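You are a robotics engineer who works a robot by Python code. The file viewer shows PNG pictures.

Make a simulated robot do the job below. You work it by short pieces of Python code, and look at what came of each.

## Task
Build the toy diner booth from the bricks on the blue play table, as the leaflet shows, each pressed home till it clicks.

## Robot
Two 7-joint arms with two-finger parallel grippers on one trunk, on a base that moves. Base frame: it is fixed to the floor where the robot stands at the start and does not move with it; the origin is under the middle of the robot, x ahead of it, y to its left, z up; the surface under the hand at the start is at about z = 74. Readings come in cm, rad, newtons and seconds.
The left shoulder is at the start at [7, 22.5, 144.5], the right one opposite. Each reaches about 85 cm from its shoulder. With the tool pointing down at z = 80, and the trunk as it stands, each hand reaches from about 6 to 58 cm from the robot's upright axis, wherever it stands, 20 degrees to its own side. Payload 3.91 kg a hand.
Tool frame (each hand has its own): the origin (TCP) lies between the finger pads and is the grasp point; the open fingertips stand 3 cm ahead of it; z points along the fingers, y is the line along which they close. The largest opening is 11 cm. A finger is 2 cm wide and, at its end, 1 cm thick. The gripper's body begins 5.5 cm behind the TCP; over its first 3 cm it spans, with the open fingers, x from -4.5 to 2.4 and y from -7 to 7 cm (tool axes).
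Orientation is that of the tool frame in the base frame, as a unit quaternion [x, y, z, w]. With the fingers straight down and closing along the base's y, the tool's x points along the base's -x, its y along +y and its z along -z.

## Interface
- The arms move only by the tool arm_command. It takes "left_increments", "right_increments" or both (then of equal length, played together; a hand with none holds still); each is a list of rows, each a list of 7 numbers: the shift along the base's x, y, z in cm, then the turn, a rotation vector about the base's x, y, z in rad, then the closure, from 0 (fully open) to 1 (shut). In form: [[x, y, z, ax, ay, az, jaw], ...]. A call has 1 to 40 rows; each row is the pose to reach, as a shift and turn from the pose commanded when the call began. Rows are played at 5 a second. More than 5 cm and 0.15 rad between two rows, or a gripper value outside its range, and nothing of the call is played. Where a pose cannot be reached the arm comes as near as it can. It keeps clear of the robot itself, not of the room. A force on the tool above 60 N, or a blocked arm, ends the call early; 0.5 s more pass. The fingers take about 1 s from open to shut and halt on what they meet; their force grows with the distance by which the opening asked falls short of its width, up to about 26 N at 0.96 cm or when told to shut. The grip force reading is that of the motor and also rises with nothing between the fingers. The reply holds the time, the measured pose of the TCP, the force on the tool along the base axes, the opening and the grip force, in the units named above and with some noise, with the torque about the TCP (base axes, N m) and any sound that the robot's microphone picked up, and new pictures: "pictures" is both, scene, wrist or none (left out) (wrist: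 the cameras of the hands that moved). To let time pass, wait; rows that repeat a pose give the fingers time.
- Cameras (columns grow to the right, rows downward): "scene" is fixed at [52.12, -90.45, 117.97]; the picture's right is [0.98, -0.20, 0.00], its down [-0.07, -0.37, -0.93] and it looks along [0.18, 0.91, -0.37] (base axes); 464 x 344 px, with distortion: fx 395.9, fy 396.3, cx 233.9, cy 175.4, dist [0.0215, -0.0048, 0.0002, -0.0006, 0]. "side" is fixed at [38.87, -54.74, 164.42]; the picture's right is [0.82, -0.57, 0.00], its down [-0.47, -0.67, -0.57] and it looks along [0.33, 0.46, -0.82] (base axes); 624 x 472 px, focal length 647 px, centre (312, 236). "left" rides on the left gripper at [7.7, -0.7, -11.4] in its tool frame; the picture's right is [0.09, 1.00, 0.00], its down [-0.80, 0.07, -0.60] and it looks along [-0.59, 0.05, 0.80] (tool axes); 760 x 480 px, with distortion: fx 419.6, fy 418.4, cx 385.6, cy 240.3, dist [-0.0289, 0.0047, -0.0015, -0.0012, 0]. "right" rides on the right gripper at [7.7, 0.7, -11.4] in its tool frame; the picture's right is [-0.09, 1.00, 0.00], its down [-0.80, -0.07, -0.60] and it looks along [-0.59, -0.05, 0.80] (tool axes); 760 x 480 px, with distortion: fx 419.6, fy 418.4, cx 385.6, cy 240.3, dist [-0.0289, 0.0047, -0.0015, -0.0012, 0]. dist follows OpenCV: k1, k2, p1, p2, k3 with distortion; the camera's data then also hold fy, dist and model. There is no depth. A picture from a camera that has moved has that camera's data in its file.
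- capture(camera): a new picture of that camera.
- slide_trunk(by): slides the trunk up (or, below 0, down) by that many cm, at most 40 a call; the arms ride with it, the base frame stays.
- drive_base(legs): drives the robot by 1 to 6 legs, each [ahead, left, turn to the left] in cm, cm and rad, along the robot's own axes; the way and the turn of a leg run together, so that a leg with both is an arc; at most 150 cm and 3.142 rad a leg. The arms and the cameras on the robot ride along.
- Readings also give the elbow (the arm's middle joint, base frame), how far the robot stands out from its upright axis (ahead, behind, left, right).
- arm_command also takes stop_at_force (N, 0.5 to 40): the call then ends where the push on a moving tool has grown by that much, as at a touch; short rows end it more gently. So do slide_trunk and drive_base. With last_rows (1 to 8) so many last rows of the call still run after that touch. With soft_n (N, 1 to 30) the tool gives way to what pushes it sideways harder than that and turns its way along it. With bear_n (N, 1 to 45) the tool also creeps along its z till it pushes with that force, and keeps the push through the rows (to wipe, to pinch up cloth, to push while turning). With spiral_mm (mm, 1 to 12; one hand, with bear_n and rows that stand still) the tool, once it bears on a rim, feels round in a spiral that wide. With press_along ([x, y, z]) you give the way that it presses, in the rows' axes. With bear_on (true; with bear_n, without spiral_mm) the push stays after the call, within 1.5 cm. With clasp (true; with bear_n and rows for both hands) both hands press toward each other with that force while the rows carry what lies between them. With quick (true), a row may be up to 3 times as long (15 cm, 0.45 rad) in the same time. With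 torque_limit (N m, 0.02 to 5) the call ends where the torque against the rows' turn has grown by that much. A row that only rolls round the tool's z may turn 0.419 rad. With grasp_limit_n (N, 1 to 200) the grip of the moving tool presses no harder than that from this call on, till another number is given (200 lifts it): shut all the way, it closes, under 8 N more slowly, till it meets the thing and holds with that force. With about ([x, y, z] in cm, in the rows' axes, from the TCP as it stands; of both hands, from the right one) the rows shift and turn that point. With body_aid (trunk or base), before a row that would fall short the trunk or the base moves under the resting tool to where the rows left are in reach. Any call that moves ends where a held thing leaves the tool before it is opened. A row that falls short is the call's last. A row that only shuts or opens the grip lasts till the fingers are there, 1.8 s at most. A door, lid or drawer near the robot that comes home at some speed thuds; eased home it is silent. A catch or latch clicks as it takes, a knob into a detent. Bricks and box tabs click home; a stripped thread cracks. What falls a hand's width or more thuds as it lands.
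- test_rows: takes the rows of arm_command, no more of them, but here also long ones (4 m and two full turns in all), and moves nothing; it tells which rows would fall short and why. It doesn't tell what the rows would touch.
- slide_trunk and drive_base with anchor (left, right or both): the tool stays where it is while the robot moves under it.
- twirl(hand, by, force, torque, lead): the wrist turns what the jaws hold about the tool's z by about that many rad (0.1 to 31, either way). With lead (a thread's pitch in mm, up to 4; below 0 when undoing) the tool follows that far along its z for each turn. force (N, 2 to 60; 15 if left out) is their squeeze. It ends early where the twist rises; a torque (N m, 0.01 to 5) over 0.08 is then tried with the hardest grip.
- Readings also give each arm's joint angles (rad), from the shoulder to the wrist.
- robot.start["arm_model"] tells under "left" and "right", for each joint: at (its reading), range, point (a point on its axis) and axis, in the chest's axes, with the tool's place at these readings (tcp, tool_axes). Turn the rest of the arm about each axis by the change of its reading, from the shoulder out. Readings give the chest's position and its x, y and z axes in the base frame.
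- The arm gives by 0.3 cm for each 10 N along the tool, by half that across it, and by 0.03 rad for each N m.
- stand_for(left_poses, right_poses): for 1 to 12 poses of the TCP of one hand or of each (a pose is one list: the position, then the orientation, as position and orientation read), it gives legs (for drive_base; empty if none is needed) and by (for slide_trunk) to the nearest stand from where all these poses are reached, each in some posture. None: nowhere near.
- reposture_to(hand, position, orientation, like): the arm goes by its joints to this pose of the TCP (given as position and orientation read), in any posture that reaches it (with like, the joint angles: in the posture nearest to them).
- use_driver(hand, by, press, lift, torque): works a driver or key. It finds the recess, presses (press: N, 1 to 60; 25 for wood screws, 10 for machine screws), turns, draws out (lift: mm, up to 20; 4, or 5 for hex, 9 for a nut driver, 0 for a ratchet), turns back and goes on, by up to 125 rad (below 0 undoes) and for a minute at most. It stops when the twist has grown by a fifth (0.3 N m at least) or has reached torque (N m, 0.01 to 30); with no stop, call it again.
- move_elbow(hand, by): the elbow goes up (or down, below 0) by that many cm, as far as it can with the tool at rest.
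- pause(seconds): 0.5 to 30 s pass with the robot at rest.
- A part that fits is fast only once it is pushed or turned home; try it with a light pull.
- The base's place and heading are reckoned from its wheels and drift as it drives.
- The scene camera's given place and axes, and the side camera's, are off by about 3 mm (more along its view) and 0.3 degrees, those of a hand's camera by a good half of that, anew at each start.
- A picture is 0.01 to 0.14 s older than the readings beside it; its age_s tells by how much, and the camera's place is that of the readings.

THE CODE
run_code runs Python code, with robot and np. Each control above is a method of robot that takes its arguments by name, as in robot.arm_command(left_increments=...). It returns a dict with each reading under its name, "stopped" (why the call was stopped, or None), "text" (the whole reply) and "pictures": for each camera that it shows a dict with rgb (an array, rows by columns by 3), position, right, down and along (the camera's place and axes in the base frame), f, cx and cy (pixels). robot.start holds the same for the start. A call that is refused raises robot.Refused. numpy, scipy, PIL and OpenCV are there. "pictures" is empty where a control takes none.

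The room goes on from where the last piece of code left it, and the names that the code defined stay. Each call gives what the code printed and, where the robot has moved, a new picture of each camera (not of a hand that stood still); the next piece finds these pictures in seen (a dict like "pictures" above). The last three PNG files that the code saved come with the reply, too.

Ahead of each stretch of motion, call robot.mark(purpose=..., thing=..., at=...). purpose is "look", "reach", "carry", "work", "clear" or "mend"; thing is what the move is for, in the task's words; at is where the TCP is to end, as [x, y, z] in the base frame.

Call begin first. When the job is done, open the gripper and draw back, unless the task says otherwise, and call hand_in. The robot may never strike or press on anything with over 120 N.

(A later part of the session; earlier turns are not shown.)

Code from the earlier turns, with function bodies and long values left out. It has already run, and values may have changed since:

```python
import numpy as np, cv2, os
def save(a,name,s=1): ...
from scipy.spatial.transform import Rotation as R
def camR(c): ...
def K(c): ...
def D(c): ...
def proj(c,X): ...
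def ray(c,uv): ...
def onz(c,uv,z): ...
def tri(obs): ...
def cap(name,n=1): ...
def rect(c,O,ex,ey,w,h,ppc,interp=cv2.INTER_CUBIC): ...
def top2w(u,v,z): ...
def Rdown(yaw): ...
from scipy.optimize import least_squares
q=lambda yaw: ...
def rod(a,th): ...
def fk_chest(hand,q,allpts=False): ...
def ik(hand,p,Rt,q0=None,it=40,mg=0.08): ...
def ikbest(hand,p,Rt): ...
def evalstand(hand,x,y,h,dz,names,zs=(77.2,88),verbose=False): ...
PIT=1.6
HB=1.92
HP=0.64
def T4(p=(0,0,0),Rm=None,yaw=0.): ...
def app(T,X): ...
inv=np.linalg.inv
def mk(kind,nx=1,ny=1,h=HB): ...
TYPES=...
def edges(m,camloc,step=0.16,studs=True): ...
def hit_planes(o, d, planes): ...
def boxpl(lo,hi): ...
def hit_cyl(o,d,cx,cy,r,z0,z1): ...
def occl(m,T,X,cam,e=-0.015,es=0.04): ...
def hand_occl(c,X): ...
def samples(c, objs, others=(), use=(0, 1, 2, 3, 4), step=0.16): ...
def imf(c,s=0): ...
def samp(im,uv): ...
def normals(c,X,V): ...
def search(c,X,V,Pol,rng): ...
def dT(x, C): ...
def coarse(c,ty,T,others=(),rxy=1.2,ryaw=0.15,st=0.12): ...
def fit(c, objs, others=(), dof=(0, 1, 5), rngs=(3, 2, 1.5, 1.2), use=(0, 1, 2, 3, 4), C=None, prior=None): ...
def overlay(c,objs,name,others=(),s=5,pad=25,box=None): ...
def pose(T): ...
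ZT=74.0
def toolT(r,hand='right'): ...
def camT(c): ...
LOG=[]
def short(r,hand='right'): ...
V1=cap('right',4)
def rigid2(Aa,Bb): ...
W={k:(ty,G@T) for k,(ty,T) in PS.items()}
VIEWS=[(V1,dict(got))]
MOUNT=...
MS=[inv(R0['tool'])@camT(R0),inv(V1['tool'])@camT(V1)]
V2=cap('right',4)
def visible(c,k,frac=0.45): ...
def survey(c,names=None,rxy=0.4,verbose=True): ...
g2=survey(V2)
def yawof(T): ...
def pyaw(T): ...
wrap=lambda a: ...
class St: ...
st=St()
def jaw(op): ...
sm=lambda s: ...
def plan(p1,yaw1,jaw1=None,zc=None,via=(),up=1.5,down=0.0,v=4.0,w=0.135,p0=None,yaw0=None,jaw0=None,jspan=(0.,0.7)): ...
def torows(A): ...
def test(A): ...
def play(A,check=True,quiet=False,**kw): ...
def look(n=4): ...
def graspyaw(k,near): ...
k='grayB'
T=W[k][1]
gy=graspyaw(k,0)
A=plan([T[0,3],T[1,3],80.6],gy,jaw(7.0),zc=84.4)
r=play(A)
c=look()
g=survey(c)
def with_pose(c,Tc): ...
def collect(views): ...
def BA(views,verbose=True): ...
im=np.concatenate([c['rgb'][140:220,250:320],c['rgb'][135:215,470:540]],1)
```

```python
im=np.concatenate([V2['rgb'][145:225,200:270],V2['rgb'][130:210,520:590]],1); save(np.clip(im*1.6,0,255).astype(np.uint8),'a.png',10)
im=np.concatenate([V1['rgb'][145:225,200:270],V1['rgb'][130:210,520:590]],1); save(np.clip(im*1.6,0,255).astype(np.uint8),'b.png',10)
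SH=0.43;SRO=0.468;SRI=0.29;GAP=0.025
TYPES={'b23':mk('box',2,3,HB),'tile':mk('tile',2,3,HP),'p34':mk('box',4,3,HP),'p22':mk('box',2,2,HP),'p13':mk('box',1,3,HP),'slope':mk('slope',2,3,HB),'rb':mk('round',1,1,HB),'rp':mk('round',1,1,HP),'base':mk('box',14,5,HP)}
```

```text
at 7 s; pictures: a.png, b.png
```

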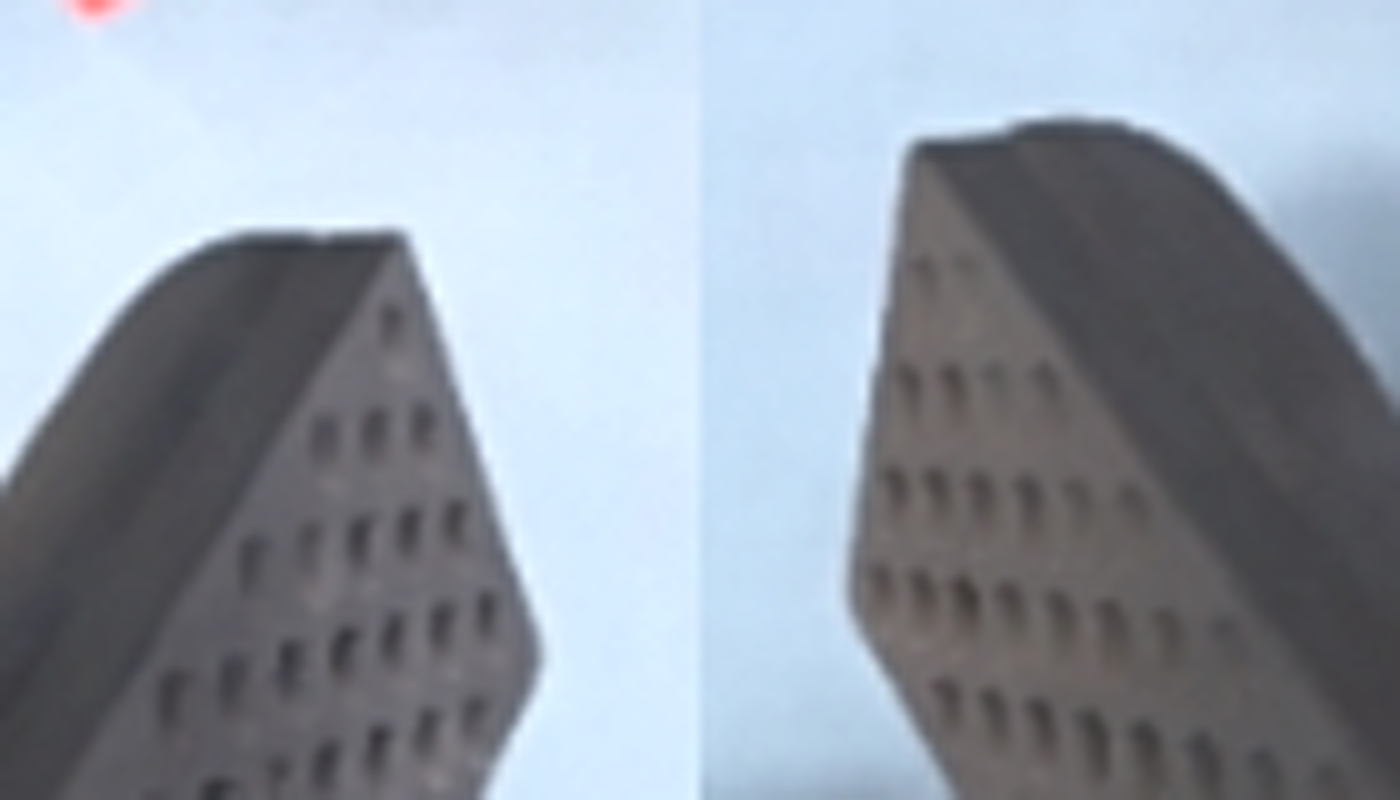

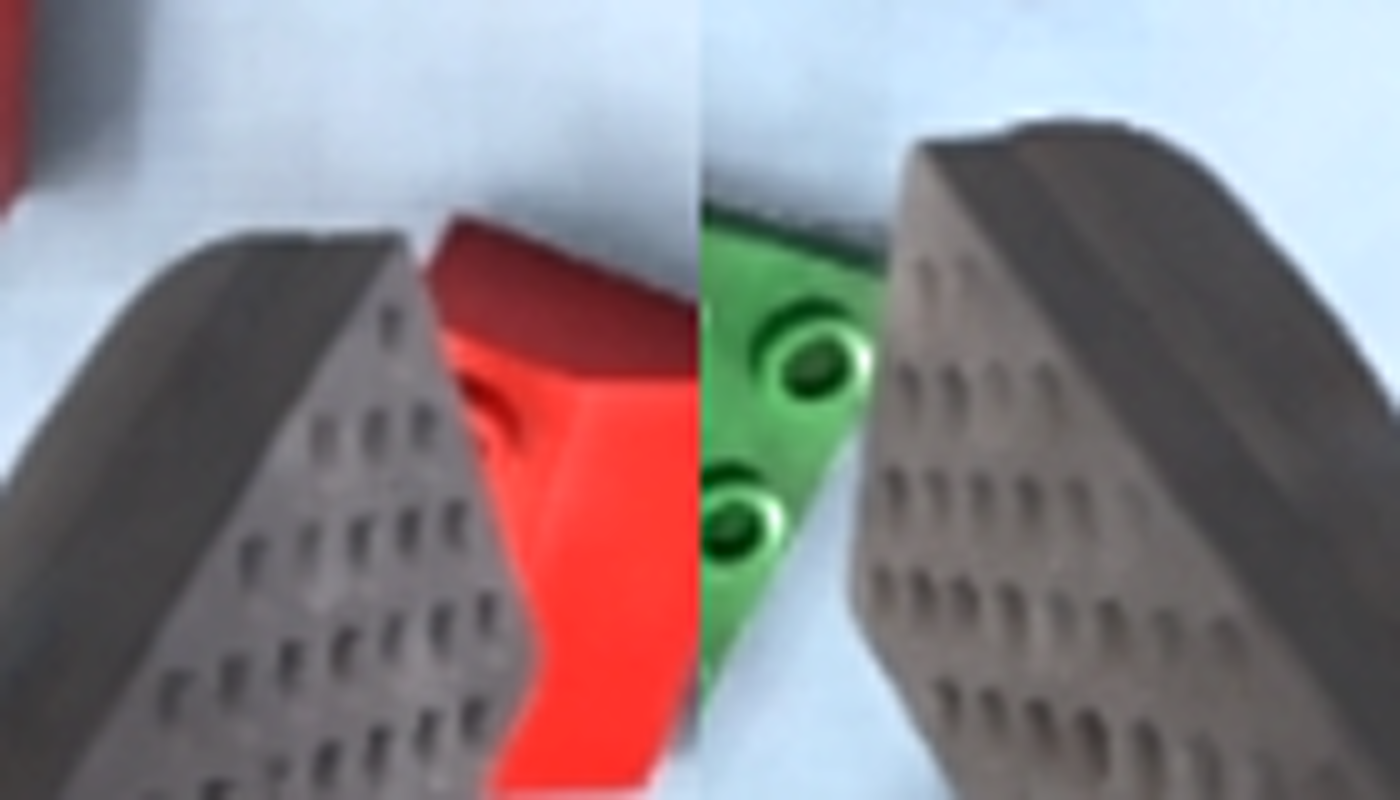

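```python
obs=[(11.02,-1,1,(240.0,167.6)),(11.02,-1,-1,(253.9,210.8)),(11.02,1,1,(540.5,143.8)),(11.02,1,-1,(534.3,190.0)),(7.04,-1,1,(292.0,163.6)),(7.04,-1,-1,(302.2,207.5)),(7.04,1,1,(485.9,147.7)),(7.04,1,-1,(483.3,195.0))]
cm=with_pose(c,MOUNT)
def f(x):
    return np.concatenate([proj(cm,R.from_rotvec(x[5:8]).apply([sx*x[3],sy*(g/2+x[4]),0])+x[:3])-uv for g,sy,sx,uv in obs]+[x[5:8]/0.02*0.3])
s=least_squares(f,[0,0,3,1,0,0,0,0]); print(np.round(s.x,3),np.round(s.fun,2)); print(np.round(np.sqrt(np.diag(inv(s.jac.T@s.jac)))*0.4,3))
def f2(x): return f(np.r_[x[:4],0,x[4:]])
s=least_squares(f2,[0,0,3,1,0,0,0]); print(np.round(s.x,3),np.round(s.fun,2))
ty,T=g['grayB']
for dof in ((0,1,5),(0,1,2,5),(0,1,2,3,4,5)):
    M,inf=fit(c,[(ty,T)],dof=dof); print(pose(M@T),inf['x'],inf['med'],np.round(app(inv(c['tool']),(M@T)[:3,3]),2))
```

```text
[ 4.700e-02  1.940e-01  2.924e+00  9.740e-01  8.500e-02 -1.000e-03
 -9.000e-03  0.000e+00] [ 0.06 -0.04  0.02  0.32  0.1   0.   -0.01  0.45 -0.19 -0.25  0.12  0.02
 -0.07  0.3  -0.02 -0.82 -0.02 -0.13  0.  ]
[0.042 0.011 0.078 0.01  0.026 0.006 0.015 0.003]
[ 1.820e-01  2.040e-01  2.671e+00  9.570e-01 -1.000e-03 -9.000e-03
  1.000e-03] [-0.31 -0.01 -0.34  0.35  0.48 -0.02  0.33  0.42  0.4  -0.3   0.66 -0.01
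 -0.64  0.35 -0.57 -0.78 -0.01 -0.13  0.01]
[54.8   0.53 74.   14.56] [-0.022 -0.005  0.     0.     0.    -0.   ] 0.17 [-0.26  0.23  6.64]
[54.79  0.53 74.01 14.56] [-0.026 -0.005  0.008  0.     0.    -0.   ] 0.17 [-0.26  0.23  6.63]
[54.79  0.52 74.01 14.47] [-0.026 -0.013  0.007 -0.004  0.    -0.002] 0.16 [-0.26  0.22  6.63]
at 7 s; pictures: none, as the robot has not moved
```

```python
MOUNT0=MOUNT.copy(); MOUNT=MOUNT0.copy(); MOUNT[:3,3]+=[-0.04,-0.19,0.04]
def retool(c):
    a=c['cam0']@inv(MOUNT0); b=c['tool0']
    Rm=R.from_matrix([a[:3,:3],b[:3,:3]]).mean().as_matrix(); c['tool']=T4((a[:3,3]+b[:3,3])/2,Rm)
    return with_pose(c,c['tool']@MOUNT)
def look(n=4):
    c=cap('right',n); c['tool0']=toolT(st.r); c['gap']=st.r['right_finger_gap']; c['cam0']=camT(c); c['cmd']=T4(st.p,Rdown(st.yaw))
    MS.append(inv(c['tool0'])@c['cam0']); return retool(c)
c=look()
def measure_part(c,k,rxy=0.6):
    ty,T=W[k]; rd=TYPES[ty]['kind']=='round'; oth=[v for kk,v in W.items() if kk!=k and np.linalg.norm(v[1][:3,3]-T[:3,3])<8]
    T2,sc=coarse(c,ty,T,oth,rxy=rxy,ryaw=0 if rd else 0.04,st=0.08)
    M,inf=fit(c,[(ty,T2)],oth,dof=(0,1) if rd else (0,1,5)); T3=M@T2
    M,inf2=fit(c,[(ty,T3)],oth,dof=(0,1,2) if rd else (0,1,2,5),rngs=(1.5,1.2))
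    print(k,'at',pose(T3),'moved',np.round(pose(T3)-pose(T),2),'score %.2f'%sc,inf['n'],inf['N'],inf['med'],'free z',pose(M@T3),inf2['med'])
    W[k]=(ty,T3); return T3
def grasp(c,k,tip,gy=None,off=(0,0),close=1.0):
    T=W[k][1]; tool=c['tool']; ty=yawof(tool)
    if gy is None: gy=graspyaw(k,st.yaw); dyaw=gy-(st.yaw+wrap(ty-st.yaw))
    else: dyaw=gy-st.yaw
    tipnow=app(tool,[0,0,3]); want=T[:3,3]+[0,0,tip]+Rdown(gy)@np.r_[off,0]
    d=want-tipnow; print('shift',np.round(d,2),'dyaw %.3f'%dyaw)
    p0=st.p; rows=[]
    for fx,fz in ((0.6,0.15),(1,0.5),(1,0.87),(1,1)):
        rows.append(np.r_[p0[:2]+fx*d[:2],p0[2]+fz*d[2],st.yaw+fx*dyaw,st.jaw])
    if close is not None: rows.append(np.r_[rows[-1][:4],close])
    return play(rows,check=False)
def slot(i,j,z,flip=False): return T4(((i-6.5)*PIT,(j-2)*PIT,z),yaw=np.pi if flip else 0)
T=measure_part(c,'grayB')
robot.mark(purpose='reach',thing='grey 2x3 brick',at=[float(T[0,3]),float(T[1,3]),77.8])
r=grasp(c,'grayB',0.8)
cg=look(2)
if 4.3<r['right_finger_gap']<4.95:
    tgt=W['base'][1]@slot(6.5,2,HP); p=tgt[:3,3]+[0,0,3.8+1.2]
    robot.mark(purpose='carry',thing='grey 2x3 brick',at=[float(v) for v in p-[0,0,1.2]])
    A=plan(p,pyaw(tgt),zc=83.5,up=1.0,down=0.3); print(np.round(A,2).tolist()); r=play(A); c=look()
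```

```text
grayB at [54.84  0.35 74.   14.59] moved [0.11 0.02 0.   0.25] score 0.67 268 294 0.2 free z [54.87  0.36 73.94 14.59] 0.18
shift [ 0.24  0.11 -2.82] dyaw 0.006
t=9.1 pos [54.84, 0.26, 77.75] F [0.4, 0.0, -1.0] tq [-0.04, -0.01, -0.01] gap 4.64 gf 25.7 stop None ["right joints allow a turn about the tool's z of: [0.698, -5.411]"]
   meas-cmd [-0.13 -0.18 -0.03] rot [-0.0062  0.0012 -0.002 ] q [-0.553, -0.042, 0.021, 1.895, 0.122, -1.344, 0.278] rows 5
[[54.97, 0.44, 78.58, 0.26, 1.0], [55.26, -0.0, 80.89, 0.21, 1.0], [56.94, -2.56, 82.98, 0.11, 1.0], [59.05, -5.77, 83.49, -0.02, 1.0], [60.96, -8.67, 83.5, -0.16, 1.0], [62.73, -11.37, 83.5, -0.29, 1.0], [64.44, -13.97, 83.5, -0.43, 1.0], [66.15, -16.57, 83.5, -0.56, 1.0], [67.91, -19.25, 83.5, -0.7, 1.0], [69.78, -22.1, 83.5, -0.83, 1.0], [71.88, -25.3, 83.35, -0.97, 1.0], [73.87, -28.32, 82.31, -1.07, 1.0], [74.63, -29.47, 80.44, -1.13, 1.0], [74.65, -29.51, 79.64, -1.13, 1.0]]
t=14.8 pos [74.56, -29.5, 79.8] F [0.5, 0.4, 1.1] tq [-0.02, 0.0, 0.0] gap 4.64 gf 25.6 stop None ["right joints allow a turn about the tool's z of: [4.712, -6.283]"]
   meas-cmd [-0.09  0.01  0.16] rot [-0.0038 -0.0023  0.0028] q [-0.524, 0.887, 0.405, 1.248, -1.147, -0.475, 2.653] rows 14
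at 15 s; pictures: scene, right, side
```

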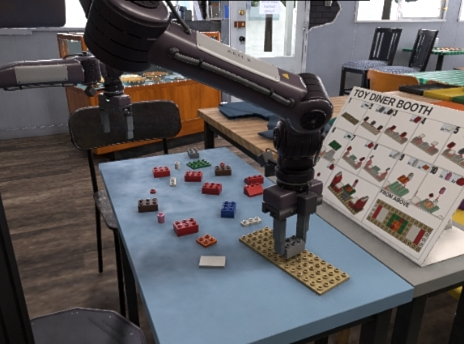

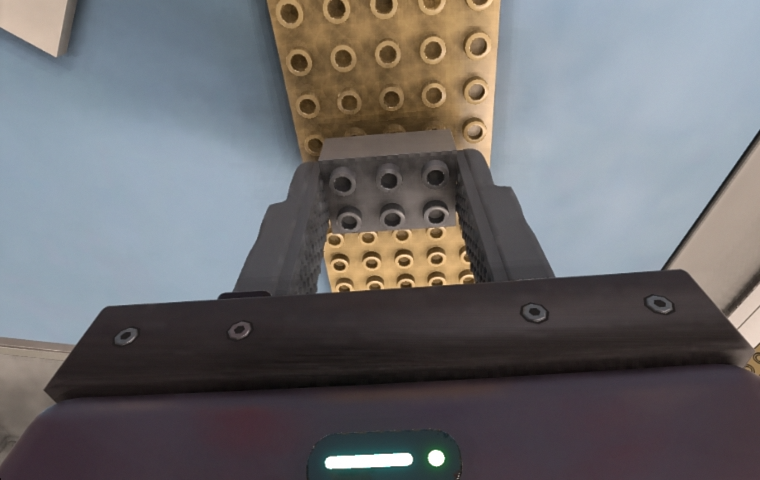

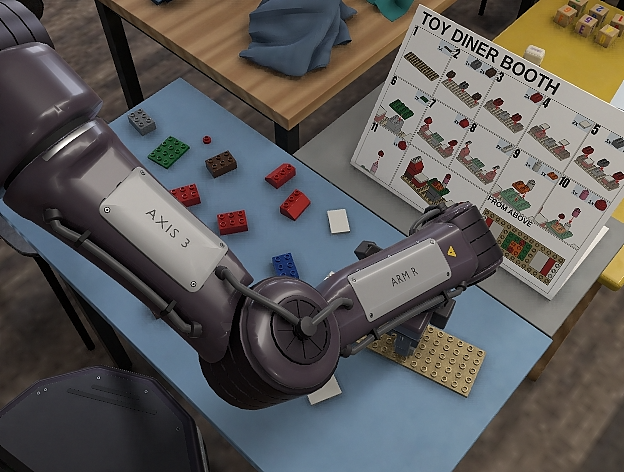

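```python
BUILT=[('base',np.eye(4))]
def world_struct(TB=None):
    TB=W['base'][1] if TB is None else TB
    return [(ty,TB@T) for ty,T in BUILT]
def eul(M): return np.round(R.from_matrix(M[:3,:3]).as_rotvec(),4)
def fit_struct(c,held=(),rxy=0.5,dof=(0,1,2,3,4,5)):
    TB=W['base'][1]; objs=world_struct(TB)
    X,V,Pol,Cl=samples(c,objs,held,step=0.3)
    im=imf(c,1.0); gx=cv2.Sobel(im,cv2.CV_32F,1,0,ksize=1)/2; gy=cv2.Sobel(im,cv2.CV_32F,0,1,ksize=1)/2
    g=np.arange(-rxy,rxy+1e-6,0.07); dd=np.array([(a,b,0) for a in g for b in g]); uv0,n=normals(c,X,V)
    uv=proj(c,X[None]+dd[:,None]); gg=samp(gx,uv)*n[None,:,0:1]+samp(gy,uv)*n[None,:,1:2]
    Gm=np.where(Pol[None]==0,np.linalg.norm(gg,axis=2),Pol[None]*gg.sum(2)/1.73); sc=np.tanh(Gm/18).mean(1); TB=T4(dd[sc.argmax()])@TB
    C=np.r_[c['tool'][:2,3],ZT+HP]
    M,inf=fit(c,world_struct(TB),held,dof=(0,1,5),rngs=(3,2),C=C); TB=M@TB
    pr=[[1,1,.3,.03,.03,1][d] for d in dof]
    M,inf=fit(c,world_struct(TB),held,dof=dof,rngs=(2,1.5,1.2),C=C,prior=pr); TB=M@TB
    return TB,inf
def fit_held(c,ty,H0,dof=(0,1,2,3,4,5),rxy=0.3,use=(0,1,2,3,4)):
    T=c['tool']@H0; rd=TYPES[ty]['kind']=='round'
    T2,sc=coarse(c,ty,T,rxy=rxy,ryaw=0,st=0.05)
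    M,inf=fit(c,[(ty,T2)],dof=(0,1) if rd else (0,1,5),rngs=(3,2),use=use); T2=M@T2
    if rd: dof=[d for d in dof if d!=5]
    M,inf=fit(c,[(ty,T2)],dof=dof,rngs=(2,1.5,1.2),use=use,prior=[[1,1,.3,.1,.1,1][d] for d in dof]); return M@T2,inf
FL=T4(Rm=np.diag([-1.,1,-1]))
def held0(tip,off=(0,0),flip=False): return T4((-off[0],-off[1],3+tip))@FL@T4(yaw=np.pi if flip else 0)
H0=held0(0.8)
for cc in (cg,c):
  for dof in ((0,1,5),(0,1,2,5),(0,1,2,3,4,5)):
    TH,inf=fit_held(cc,'b23',H0,dof=dof); Hh=inv(cc['tool'])@TH; print('held',dof,np.round(Hh[:3,3],3),eul(inv(H0)@Hh),inf['n'],inf['N'],inf['med'])
for dof in ((0,1,5),(0,1,2,5),(0,1,2,3,4,5)):
    TB,inf=fit_struct(c,[('b23',TH)],dof=dof); rel=inv(TB@slot(6.5,2,HP))@TH
    print('base',pose(TB),eul(TB@T4(yaw=-pyaw(TB))),inf['n'],inf['N'],inf['med'],'rel',np.round(rel[:3,3],3),eul(rel))
overlay(c,world_struct(TB)+[('b23',TH)],'a.png');
```

```text
held (0, 1, 5) [-3.5e-02  1.0e-03  3.8e+00] [ 0.     0.    -0.003] 218 253 0.18
held (0, 1, 2, 5) [-4.10e-02  1.00e-03  3.81e+00] [ 0.      0.     -0.0031] 219 253 0.18
held (0, 1, 2, 3, 4, 5) [-0.047  0.     3.812] [-0.0003 -0.0023 -0.0034] 218 253 0.18
held (0, 1, 5) [-4.7e-02  2.0e-03  3.8e+00] [-0.     -0.     -0.0045] 226 253 0.24
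held (0, 1, 2, 5) [-5.200e-02  2.000e-03  3.809e+00] [-0.     -0.     -0.0045] 226 253 0.23
held (0, 1, 2, 3, 4, 5) [-0.054  0.014  3.805] [ 0.0057 -0.0022 -0.0018] 226 253 0.23
base [ 74.71 -29.34  74.   -64.95] [ 0.  0. -0.] 505 539 0.35 rel [ 0.195 -0.25   1.253] [ 0.0069 -0.0055 -0.0009]
base [ 74.7  -29.31  74.09 -64.98] [0. 0. 0.] 499 526 0.18 rel [ 0.221 -0.252  1.168] [ 0.0069 -0.0055 -0.0004]
base [ 74.69 -29.31  74.09 -65.01] [0.0017 0.0045 0.    ] 499 526 0.15 rel [ 0.221 -0.256  1.162] [ 0.0102 -0.0089  0.0001]
at 15 s; pictures: a.png
```

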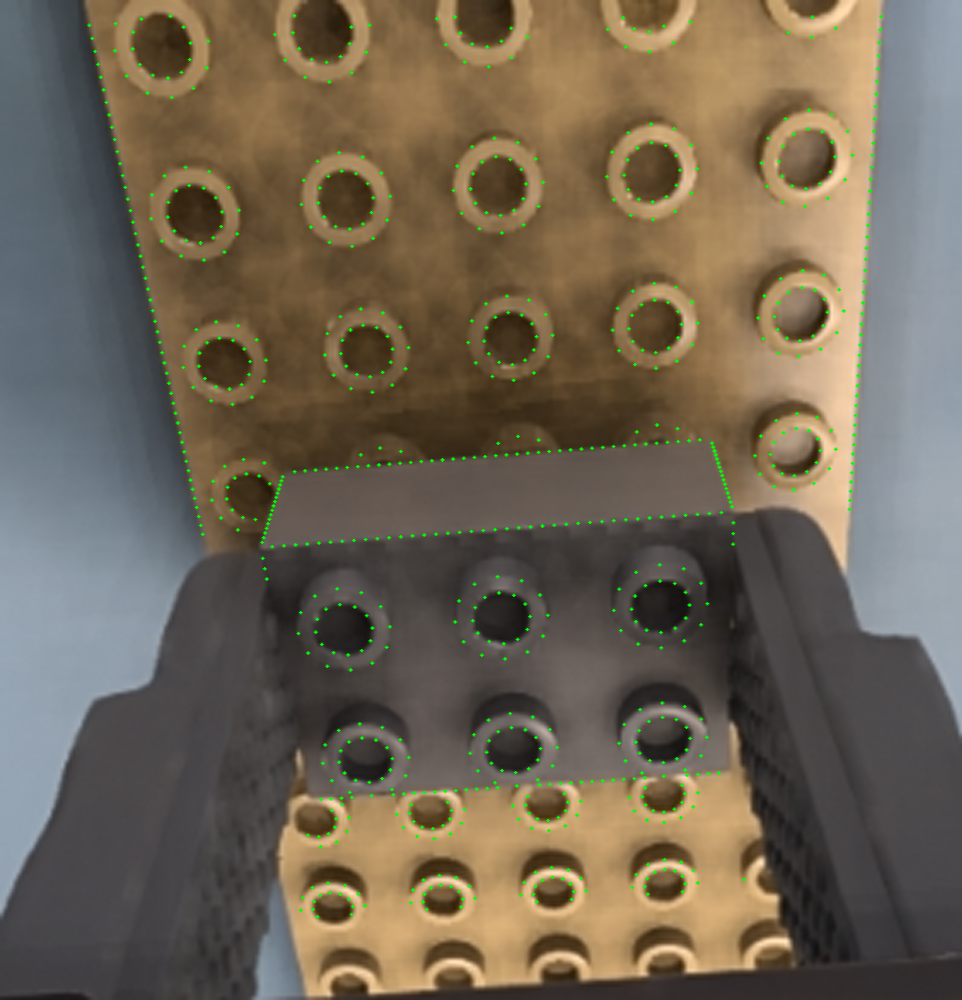

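```python
W['base']=('base',T4(np.r_[TB[:2,3],ZT],yaw=pyaw(TB)))
def corr(c,TB,TH,SL):
    rel=inv(TB@SL)@TH; Rz=T4(yaw=pyaw(TB@SL))[:3,:3]
    return -Rz@rel[:3,3], -pyaw(rel), rel
SL=slot(6.5,2,HP); d,dy,rel=corr(c,TB,TH,SL); print(d,dy)
p0=st.p.copy()
r=play([np.r_[p0+[d[0]*f,d[1]*f,(d[2]+0.62)*fz],st.yaw+dy*f,1] for f,fz in ((0.7,0.4),(1,1))],check=False)
c=look()
def measure(c,ty,H0,SL,hdof=(0,1,2,3,4,5),use=(0,1,2,3,4),name='a.png'):
    TH,i1=fit_held(c,ty,H0,dof=hdof,use=use); TB,i2=fit_struct(c,[(ty,TH)]); Hh=inv(c['tool'])@TH
    d,dy,rel=corr(c,TB,TH,SL)
    print('held',np.round(Hh[:3,3],3),eul(inv(H0)@Hh),i1['n'],i1['N'],i1['med'],'| base',pose(TB),eul(TB@T4(yaw=-pyaw(TB))),i2['n'],i2['N'],i2['med'])
    print('rel',np.round(rel[:3,3],3),eul(rel))
    if name: overlay(c,world_struct(TB)+[(ty,TH)],name,s=3,box=(200,0,580,310))
    W['base']=('base',T4(np.r_[TB[:2,3],ZT],yaw=pyaw(TB)))
    return d,dy,rel,TH,TB
d,dy,rel,TH,TB=measure(c,'b23',H0,SL,name=None)
```

```text
[ 0.13826093  0.30840653 -1.16243207] -2.96800881464141e-05
t=15.4 pos [74.74, -29.18, 79.11] F [0.2, -0.3, 0.4] tq [-0.02, 0.03, 0.02] gap 4.64 gf 26.2 stop None ["right joints allow a turn about the tool's z of: [4.712, -6.283]"]
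   meas-cmd [-0.05  0.02  0.01] rot [-0.0028 -0.0006  0.0028] q [-0.499, 0.881, 0.38, 1.23, -1.138, -0.482, 2.648] rows 2
held [-0.045  0.014  3.792] [ 0.0049 -0.0018 -0.0028] 224 253 0.21 | base [ 74.77 -29.32  73.94 -65.05] [0.0025 0.0049 0.    ] 500 515 0.16
rel [-0.087 -0.045  0.757] [ 0.0088 -0.0086 -0.0009]
at 15 s; pictures: scene, right, side
```

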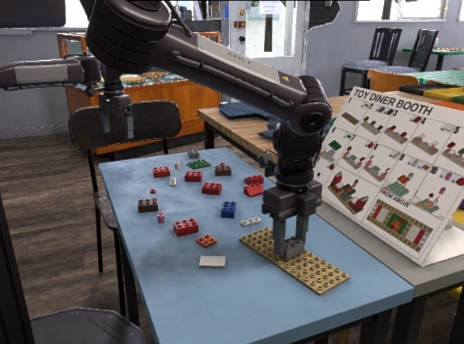

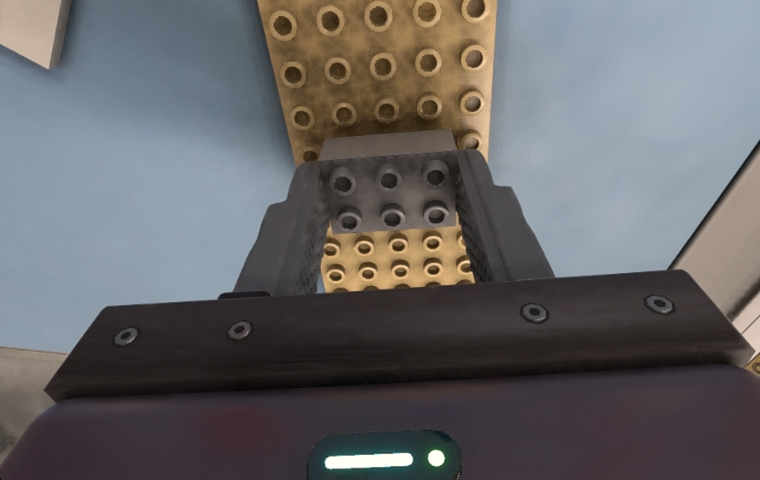

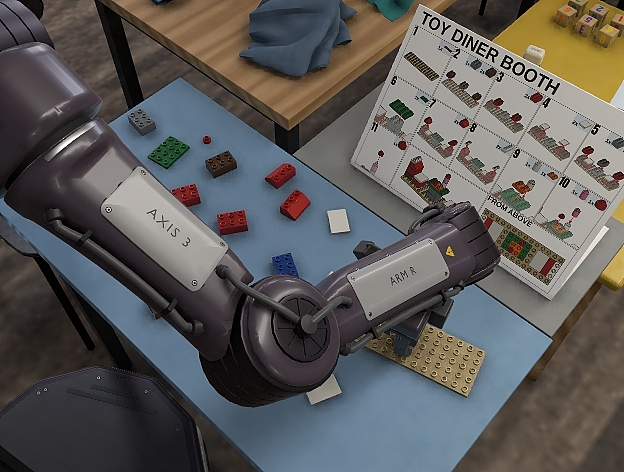

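```python
robot.mark(purpose='work',thing='grey 2x3 brick',at=[float(v) for v in st.p+d])
p0=st.p.copy()
zs=[0.1,0.25,0.4,0.55,0.7,0.85,1.0,1.15,1.3]
r=play([np.r_[p0+[d[0],d[1],-z],st.yaw+dy,1] for z in zs],check=False,stop_at_force=12)
print(r['text'])
c=look(); d,dy,rel,TH,TB=measure(c,'b23',H0,SL)
```

```text
t=17.4 pos [74.9, -29.32, 78.77] F [0.5, 0.8, 0.9] tq [-0.06, 0.02, 0.01] gap 4.64 gf 26.0 stop stopped in row 8 (right hand): the force on the tool changed by as much as was asked; the commanded pose now lies on the row's line, as far along as the tool got ["right joints allow a turn about the tool's z of: [4.712, -6.283]", "stopped in row 8 (right hand): the force on the tool changed by as much as was asked; the commanded pose now lies on the row's line, as far along as the tool got"]
   meas-cmd [0. 0. 0.] rot [-0.0055 -0.0012  0.0019] q [-0.483, 0.88, 0.365, 1.21, -1.127, -0.482, 2.632] rows 9
clock: 17.4
left_position: [39.54, 39.72, 84.32]
left_orientation: [-0.34, 0.94, 0.001, -0.001]
left_wrist_force: [0.3, 0.0, 0.2]
left_ft_torque: [0.02, -0.01, -0.01]
left_finger_gap: 11.01
left_grip_force: 0.1
left_joint angles: [-0.12, 0.026, -0.185, 1.749, 0.082, -1.627, 0.105]
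left_elbow: [8.27, 21.82, 103.55]
right_position: [74.9, -29.32, 78.77]
right_orientation: [0.536, 0.844, -0.002, 0.002]
right_wrist_force: [0.5, 0.8, 0.9]
right_ft_torque: [-0.06, 0.02, 0.01]
right_finger_gap: 4.64
right_grip_force: 26.0
right_joint angles: [-0.483, 0.88, 0.365, 1.21, -1.127, -0.482, 2.632]
right_elbow: [48.12, -34.85, 116.23]
right joints allow a turn about the tool's z of: [4.712, -6.283]
trunk travel left (down, up): [-83.0, 11.0]
robot x, y, heading: [18.72, 0.68, 0.696]
stands out: [45.5, 26.5, 28.1, 67.6]
chest position: [19.12, 0.75, 133.46]
chest axes: [[0.7685, 0.6399, -0.0019], [-0.6399, 0.7685, 0.0019], [0.0027, -0.0002, 1.0]]
stopped in row 8 (right hand): the force on the tool changed by as much as was asked; the commanded pose now lies on the row's line, as far along as the tool got
held [-0.045  0.013  3.792] [ 0.004  -0.0022 -0.0028] 217 253 0.22 | base [ 74.91 -29.37  74.03 -65.13] [0.0018 0.0046 0.    ] 489 504 0.17
rel [0.026 0.004 0.275] [ 0.0069 -0.01    0.0006]
at 17 s; pictures: scene, right, side, a.png
```

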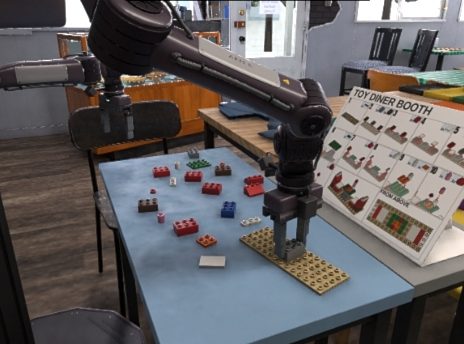

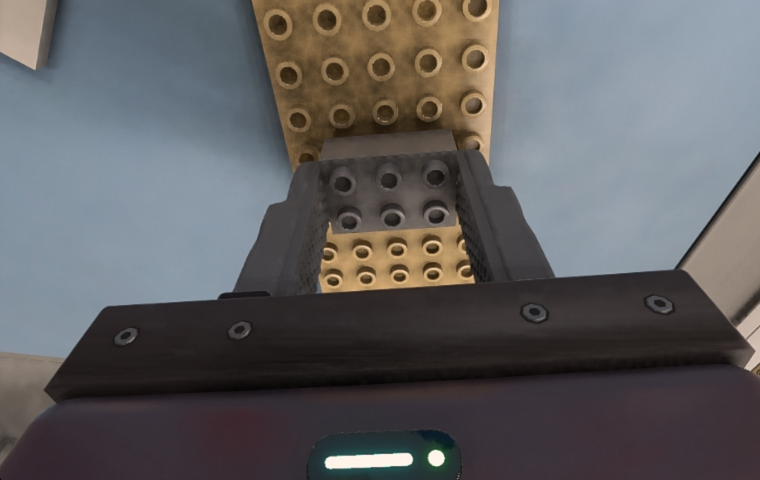

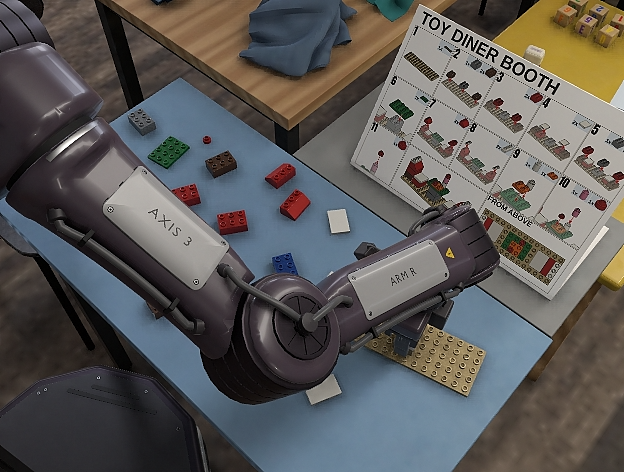

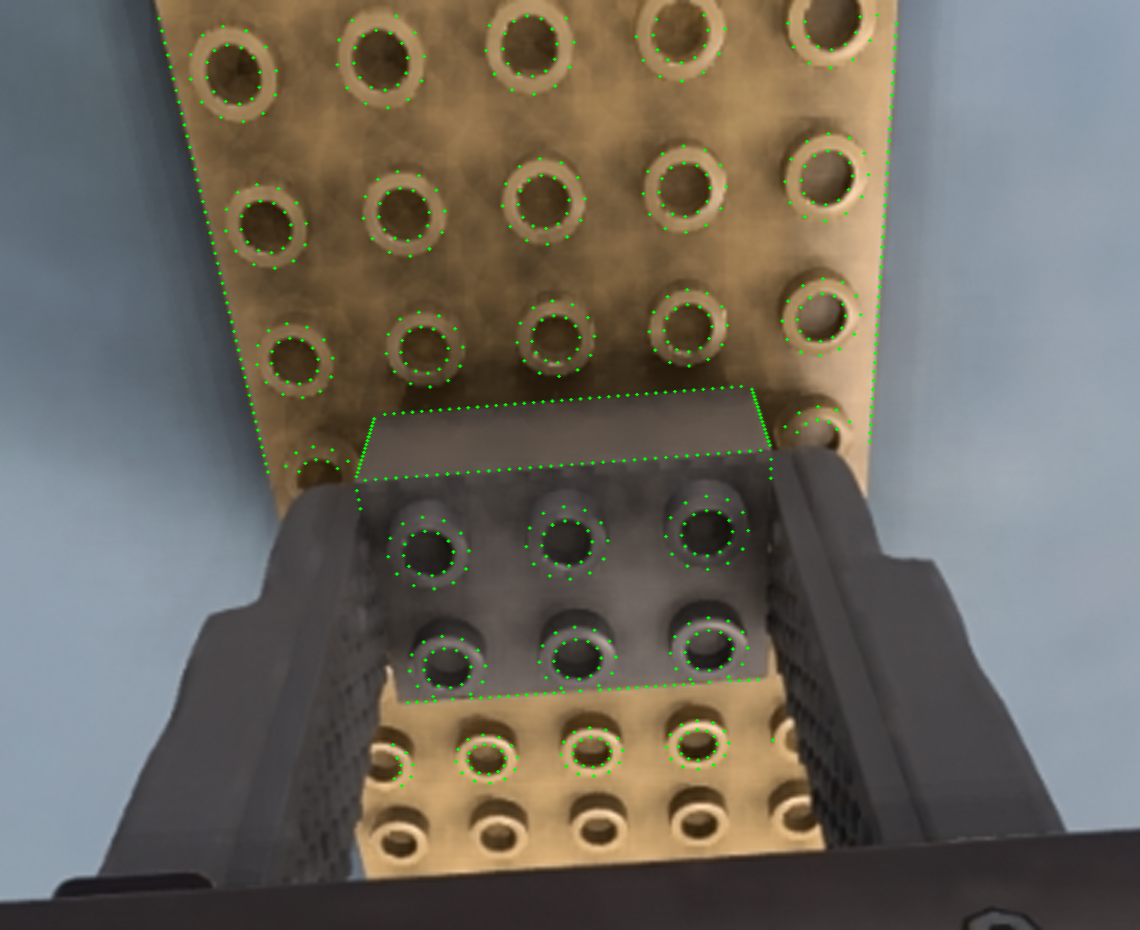

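```python
r=play([np.r_[st.p,st.yaw,1]]*6,check=False,bear_n=25)
print([l for l in r['text'].split('\n') if not l.startswith('left')][-8:], list(r.keys()))
c=look(); d,dy,rel,TH,TB=measure(c,'b23',H0,SL)
```

```text
t=18.9 pos [74.86, -29.33, 78.41] F [-4.9, -0.4, 23.9] tq [-0.01, 0.29, -0.04] gap 4.64 gf 26.3 stop None ["right joints allow a turn about the tool's z of: [4.712, -6.283]", 'heard: click']
   meas-cmd [0. 0. 0.] rot [-0.0028 -0.0006  0.0002] q [-0.45, 0.88, 0.342, 1.169, -1.121, -0.478, 2.611] rows 6
['right_elbow: [48.76, -34.49, 116.02]', "right joints allow a turn about the tool's z of: [4.712, -6.283]", 'trunk travel left (down, up): [-83.0, 11.0]', 'robot x, y, heading: [18.71, 0.68, 0.696]', 'stands out: [45.5, 26.5, 28.5, 67.6]', 'chest position: [18.67, 0.95, 133.43]', 'chest axes: [[0.7686, 0.6397, -0.0003], [-0.6397, 0.7686, -0.0014], [-0.0007, 0.0012, 1.0]]', 'heard: click'] ['stopped', 'text', 'clock', 'left_position', 'left_orientation', 'left_wrist_force', 'left_mean force', 'left_ft_torque', 'left_finger_gap', 'left_grip_force', 'left_joint angles', 'left_elbow', 'right_position', 'right_orientation', 'right_wrist_force', 'right_mean force', 'right_ft_torque', 'right_finger_gap', 'right_grip_force', 'right_joint angles', 'right_elbow', "right joints allow a turn about the tool's z of", 'trunk travel left (down, up)', 'robot x, y, heading', 'stands out', 'chest position', 'chest axes', 'heard', 'pictures']
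held [-0.049  0.007  3.795] [ 0.0009 -0.0008 -0.0031] 223 253 0.22 | base [ 74.84 -29.36  73.95 -65.13] [0.003  0.0046 0.    ] 486 495 0.16
rel [ 0.033  0.003 -0.03 ] [ 0.0023 -0.0076 -0.0002]
at 19 s; pictures: scene, right, side, a.png
```

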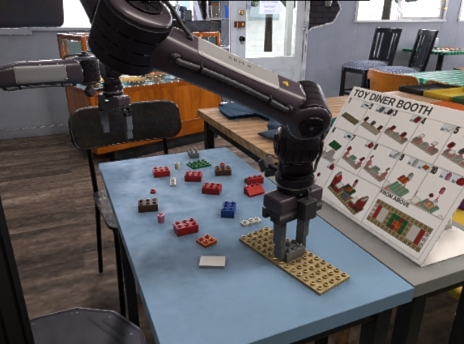

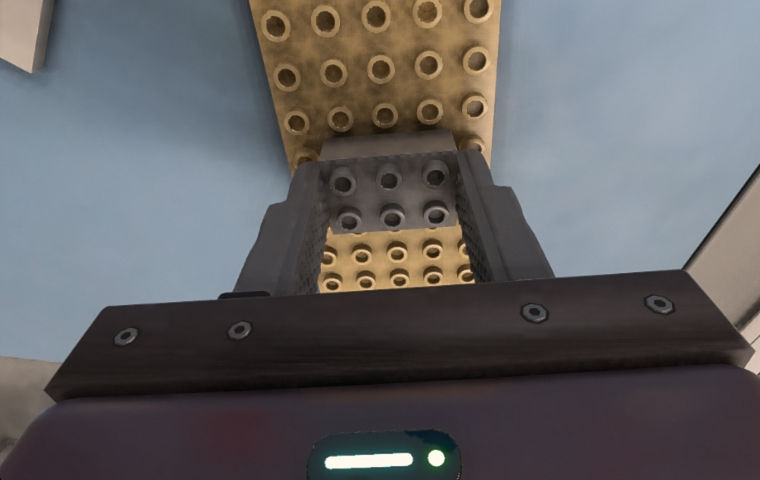

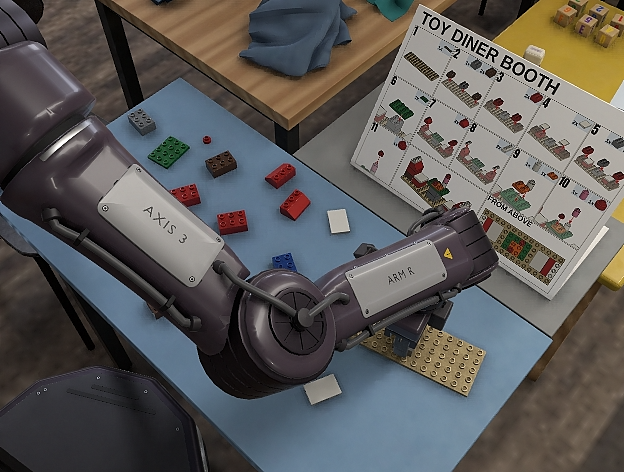

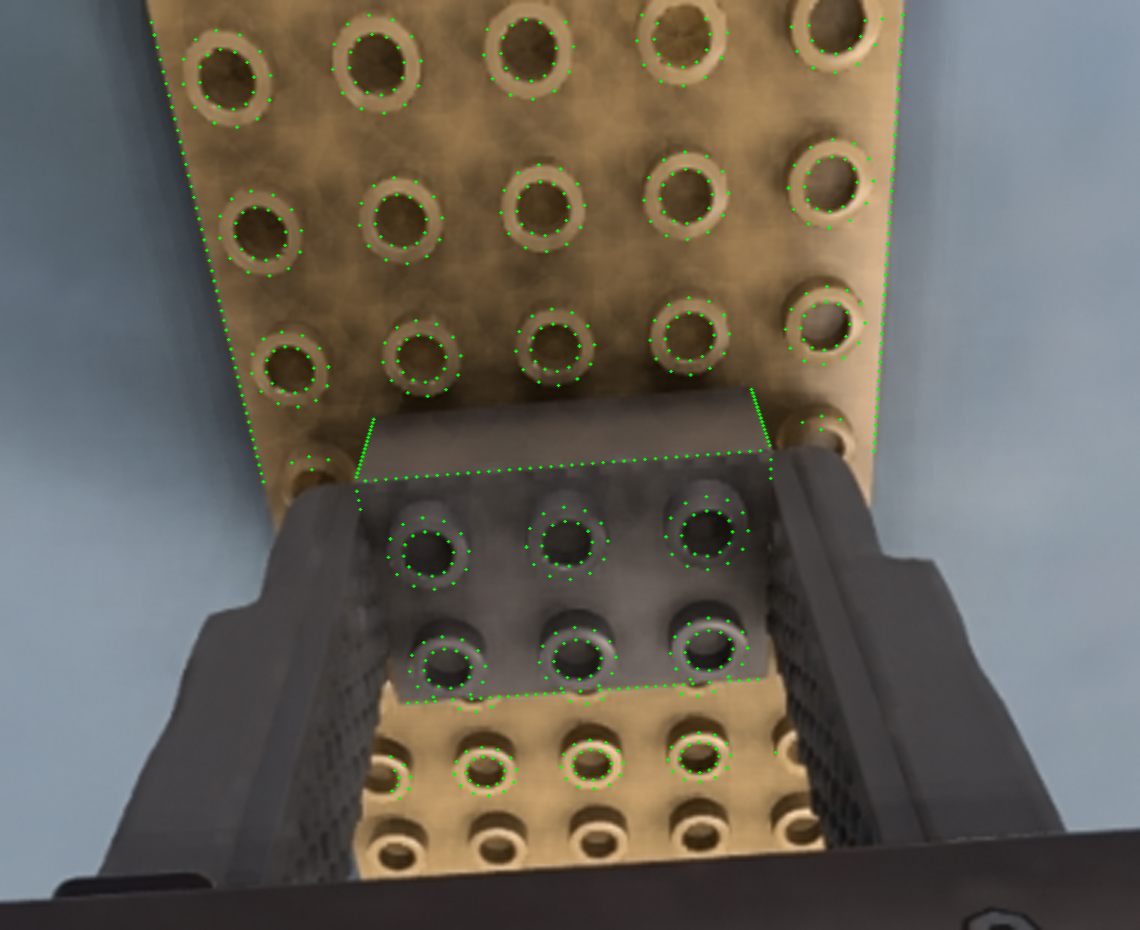

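```python
def commit(k,SL):
    BUILT.append((W[k][0],SL)); del W[k]
commit('grayB',SL)
BIAS=np.array([0.03,0,-0.03])
robot.mark(purpose='clear',thing='grey 2x3 brick',at=[float(v) for v in st.p+[0,0,2]])
r=play([np.r_[st.p,st.yaw,jaw(7.0)]],check=False)
k='brownB'; T=W[k][1]; gy=graspyaw(k,-1.1)
A=plan([T[0,3],T[1,3],80.6],gy,jaw(7.0),zc=83.5,up=1.8,down=0.2); print(test(A))
A2=np.r_[A,[np.r_[A[-1,:2],77.7,A[-1,3:]]]]; print(test(A2))
k='brownA'; T=W[k][1]; gy=graspyaw(k,-1.1)
B=plan([T[0,3],T[1,3],80.6],gy,jaw(7.0),zc=83.5,up=1.8,down=0.2); print(test(B))
```

```text
t=20.6 pos [75.07, -29.34, 78.3] F [-0.5, 0.0, -0.4] tq [0.0, -0.01, -0.01] gap 6.97 gf 0.0 stop None ["right joints allow a turn about the tool's z of: [4.712, -6.283]"]
   meas-cmd [ 0.21 -0.01 -0.11] rot [-0.0034  0.0021  0.0002] q [-0.457, 0.881, 0.349, 1.182, -1.126, -0.482, 2.618] rows 1
right hand would fall short: row 8 (row 8: joint 5, 7 at its end (1 is at the shoulder); short by 2.9 cm and 0.035 rad; another posture of the arm reaches the last pose; with body_aid the robot looks for a place from which the rows are in reach)
right hand would fall short: row 8 (row 8: joint 5, 7 at its end (1 is at the shoulder); short by 2.9 cm and 0.035 rad; another posture of the arm reaches the last pose; with body_aid the robot looks for a place from which the rows are in reach)
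every row is in reach
at 21 s; pictures: scene, right, side
```

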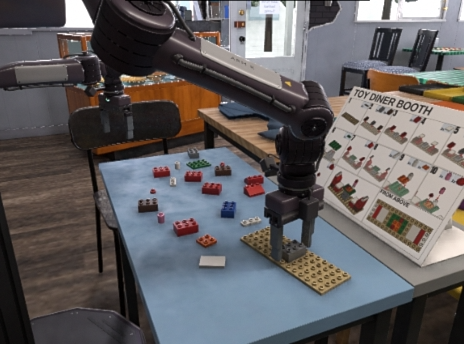

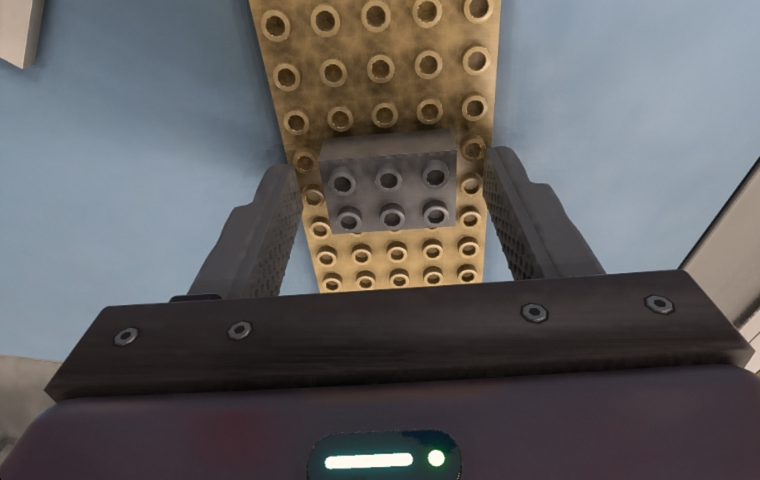

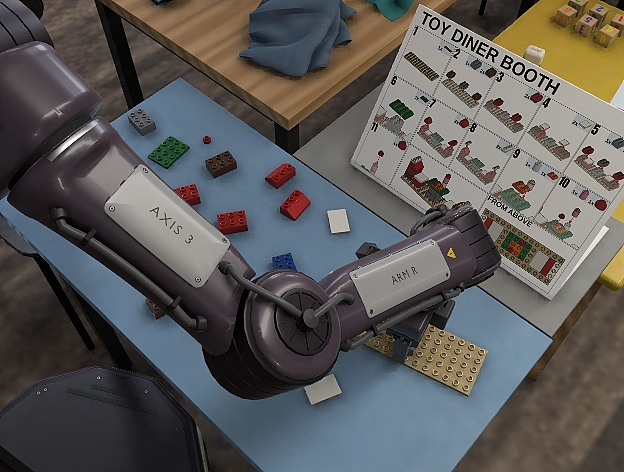

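```python
def chain(*segs):
    return np.concatenate(segs)
for k,near in (('brownB',1.5),('brownA',1.5),('brownB',0)):
    T=W[k][1]; gy=graspyaw(k,near) if near else pyaw(T)+np.pi/2
    A=plan([T[0,3],T[1,3],80.6],gy,jaw(7.0),zc=83.5,up=1.8,down=0.2); print(k,round(np.degrees(gy)),len(A),test(A))
    for i in (0.5,12.5):
        tg=W['base'][1]@slot(i,2,HP); py=pyaw(tg)+(np.pi if near else np.pi/2)
        rows=[np.r_[st.p[:2],82,st.yaw,.3],np.r_[A[-1,:2],83,A[-1,3:]],np.r_[A[-1,:2],77.7,A[-1,3:]],np.r_[A[-1,:2],83,A[-1,3:]],np.r_[tg[:2,3],83,py,1],np.r_[tg[:2,3],78,py,1]]
        print('   ->',i,test(rows))
```

```text
brownB 89 23 every row is in reach
   -> 0.5 every row is in reach
   -> 12.5 every row is in reach
brownA 86 23 every row is in reach
   -> 0.5 every row is in reach
   -> 12.5 every row is in reach
brownB -1 14 every row is in reach
   -> 0.5 every row is in reach
   -> 12.5 every row is in reach
at 21 s; pictures: scene, side
```

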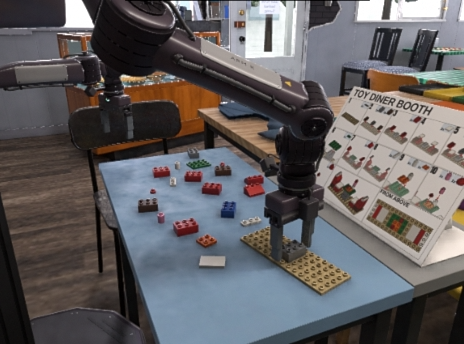

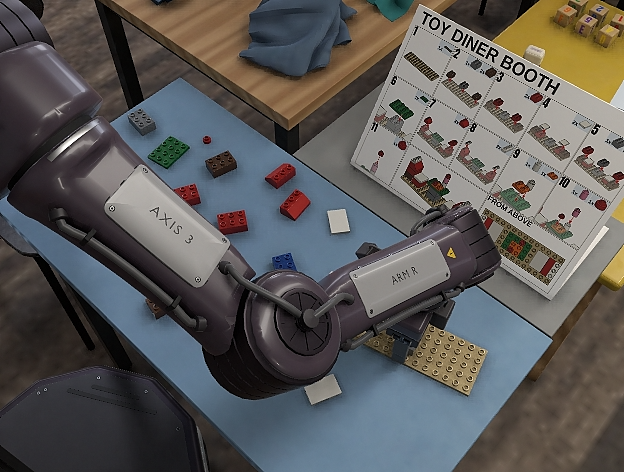

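```python
def hand_occl(c,X):
    if 'tool' not in c: return np.zeros(len(X),bool)
    Ti=inv(c['tool']); o=app(Ti,X); d=app(Ti,c['position'])-o; g=c['gap']/2+0.07
    uv=proj(c,X); H=uv[:,1]>307-(uv[:,0]-105)*0.064-5
    for s in (1,-1):
        for (z0,z1,th,w) in ((-6,0.6,2.0,1.2),(0,3.1,1.2,1.12)):
            ys=sorted([s*(g-0.1),s*(g+th)]); H|=hit_planes(o,d,boxpl([-w,ys[0],z0],[w,ys[1],z1]))
    return H
def finger_clear(k,gy,op,off=(0,0)):
    # least gap between the open fingers' footprint and the other loose parts
    Tt=T4(W[k][1][:3,3]+Rdown(gy)@np.r_[off,0],Rdown(gy)); pts=app(Tt,[(x,s*(op/2+t),0) for x in (-1.1,0,1.1) for s in (1,-1) for t in (0,0.8,1.6)]); best=(99,'')
    for kk,(ty,T) in W.items():
        if kk==k: continue
        q=np.abs(app(inv(T),pts)[:,:2])-[TYPES[ty]['a'],TYPES[ty]['b']]; best=min(best,(round(float(np.linalg.norm(np.maximum(q,0),axis=1).min()),2),kk))
    return best
def approach(k,label,gy,op,zc,zh=80.6,tip=0.8,via=(),up=1.8,off=(0,0)):
    T=W[k][1]; fc=finger_clear(k,gy,op,off); print('finger clearance',fc); assert fc[0]>0.4
    p=T[:3,3]+Rdown(gy)@np.r_[off,0]
    robot.mark(purpose='reach',thing=label,at=[float(p[0]),float(p[1]),ZT+3+tip])
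    play(plan([p[0],p[1],zh],gy,jaw(op),zc=zc,up=up,down=0.2,via=via)); c=look(); measure_part(c,k); return c
def carry(label,SL,tip,ty,zc,hover=0.9,via=(),off=(0,0),up=1.0,down=0.5,hold=None):
    tg=W['base'][1]@SL; p=tg[:3,3]+[0,0,3+tip+hover]+Rdown(ty)@np.r_[off,0]
    robot.mark(purpose='carry',thing=label,at=[float(v) for v in p-[0,0,hover]])
    play(plan(p,ty,zc=zc,up=up,down=down,via=via)); return look()
def pyw(): return pyaw(W['base'][1])+np.pi
k='brownB'; c=approach(k,'brown 2x3 brick',graspyaw(k,1.5),7.0,83.5)
r=grasp(c,k,0.8); assert 4.4<r['right_finger_gap']<4.9
SL=slot(0.5,2,HP,True); c=carry('brown 2x3 brick',SL,0.8,pyw(),83.0)
H0=held0(0.8); d,dy,rel,TH,TB=measure(c,'b23',H0,SL)
```

```text
finger clearance (5.34, 'pink')
t=25.5 pos [47.81, -2.14, 79.53] F [0.2, 0.9, -0.5] tq [0.02, -0.01, 0.01] gap 6.97 gf 0.1 stop None ["right joints allow a turn about the tool's z of: [4.363, -4.363]"]
   meas-cmd [-0.1  -0.03 -1.07] rot [-0.0043 -0.0014 -0.0023] q [-0.344, 0.853, -0.571, 2.026, -0.906, -1.018, 0.883] rows 23
brownB at [ 48.07  -2.13  74.   -90.79] moved [ 0.16 -0.02  0.    0.05] score 0.68 283 294 0.28 free z [ 48.07  -2.1   73.92 -90.79] 0.16
shift [ 0.3   0.09 -1.76] dyaw 0.004
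t=28.5 pos [48.12, -1.95, 77.84] F [-0.2, -1.1, 1.2] tq [-0.02, -0.01, 0.03] gap 4.64 gf 26.1 stop None ["right joints allow a turn about the tool's z of: [4.014, -4.363]"]
   meas-cmd [-0.09  0.08 -1.  ] rot [-0.0042  0.0071 -0.0008] q [-0.319, 0.841, -0.607, 1.962, -0.836, -0.993, 0.808] rows 5
t=31.2 pos [70.67, -20.67, 78.82] F [-3.8, -0.5, 18.7] tq [-0.01, 0.07, -0.06] gap 4.64 gf 25.9 stop None ["right joints allow a turn about the tool's z of: [6.283, -3.142]"]
   meas-cmd [-0.14 -0.02 -0.52] rot [-0.0028 -0.0006  0.0007] q [-0.394, 1.306, -0.36, 1.543, -0.801, -0.229, 0.134] rows 11
held [-0.046 -0.005  3.823] [-0.0057 -0.0027 -0.0054] 232 254 0.17 | base [ 75.07 -29.43  73.95 -65.18] [ 0.0003 -0.0028  0.    ] 412 412 0.17
rel [0.245 0.322 0.353] [-0.0017 -0.0007 -0.0045]
at 31 s; pictures: scene, right, side, a.png
```

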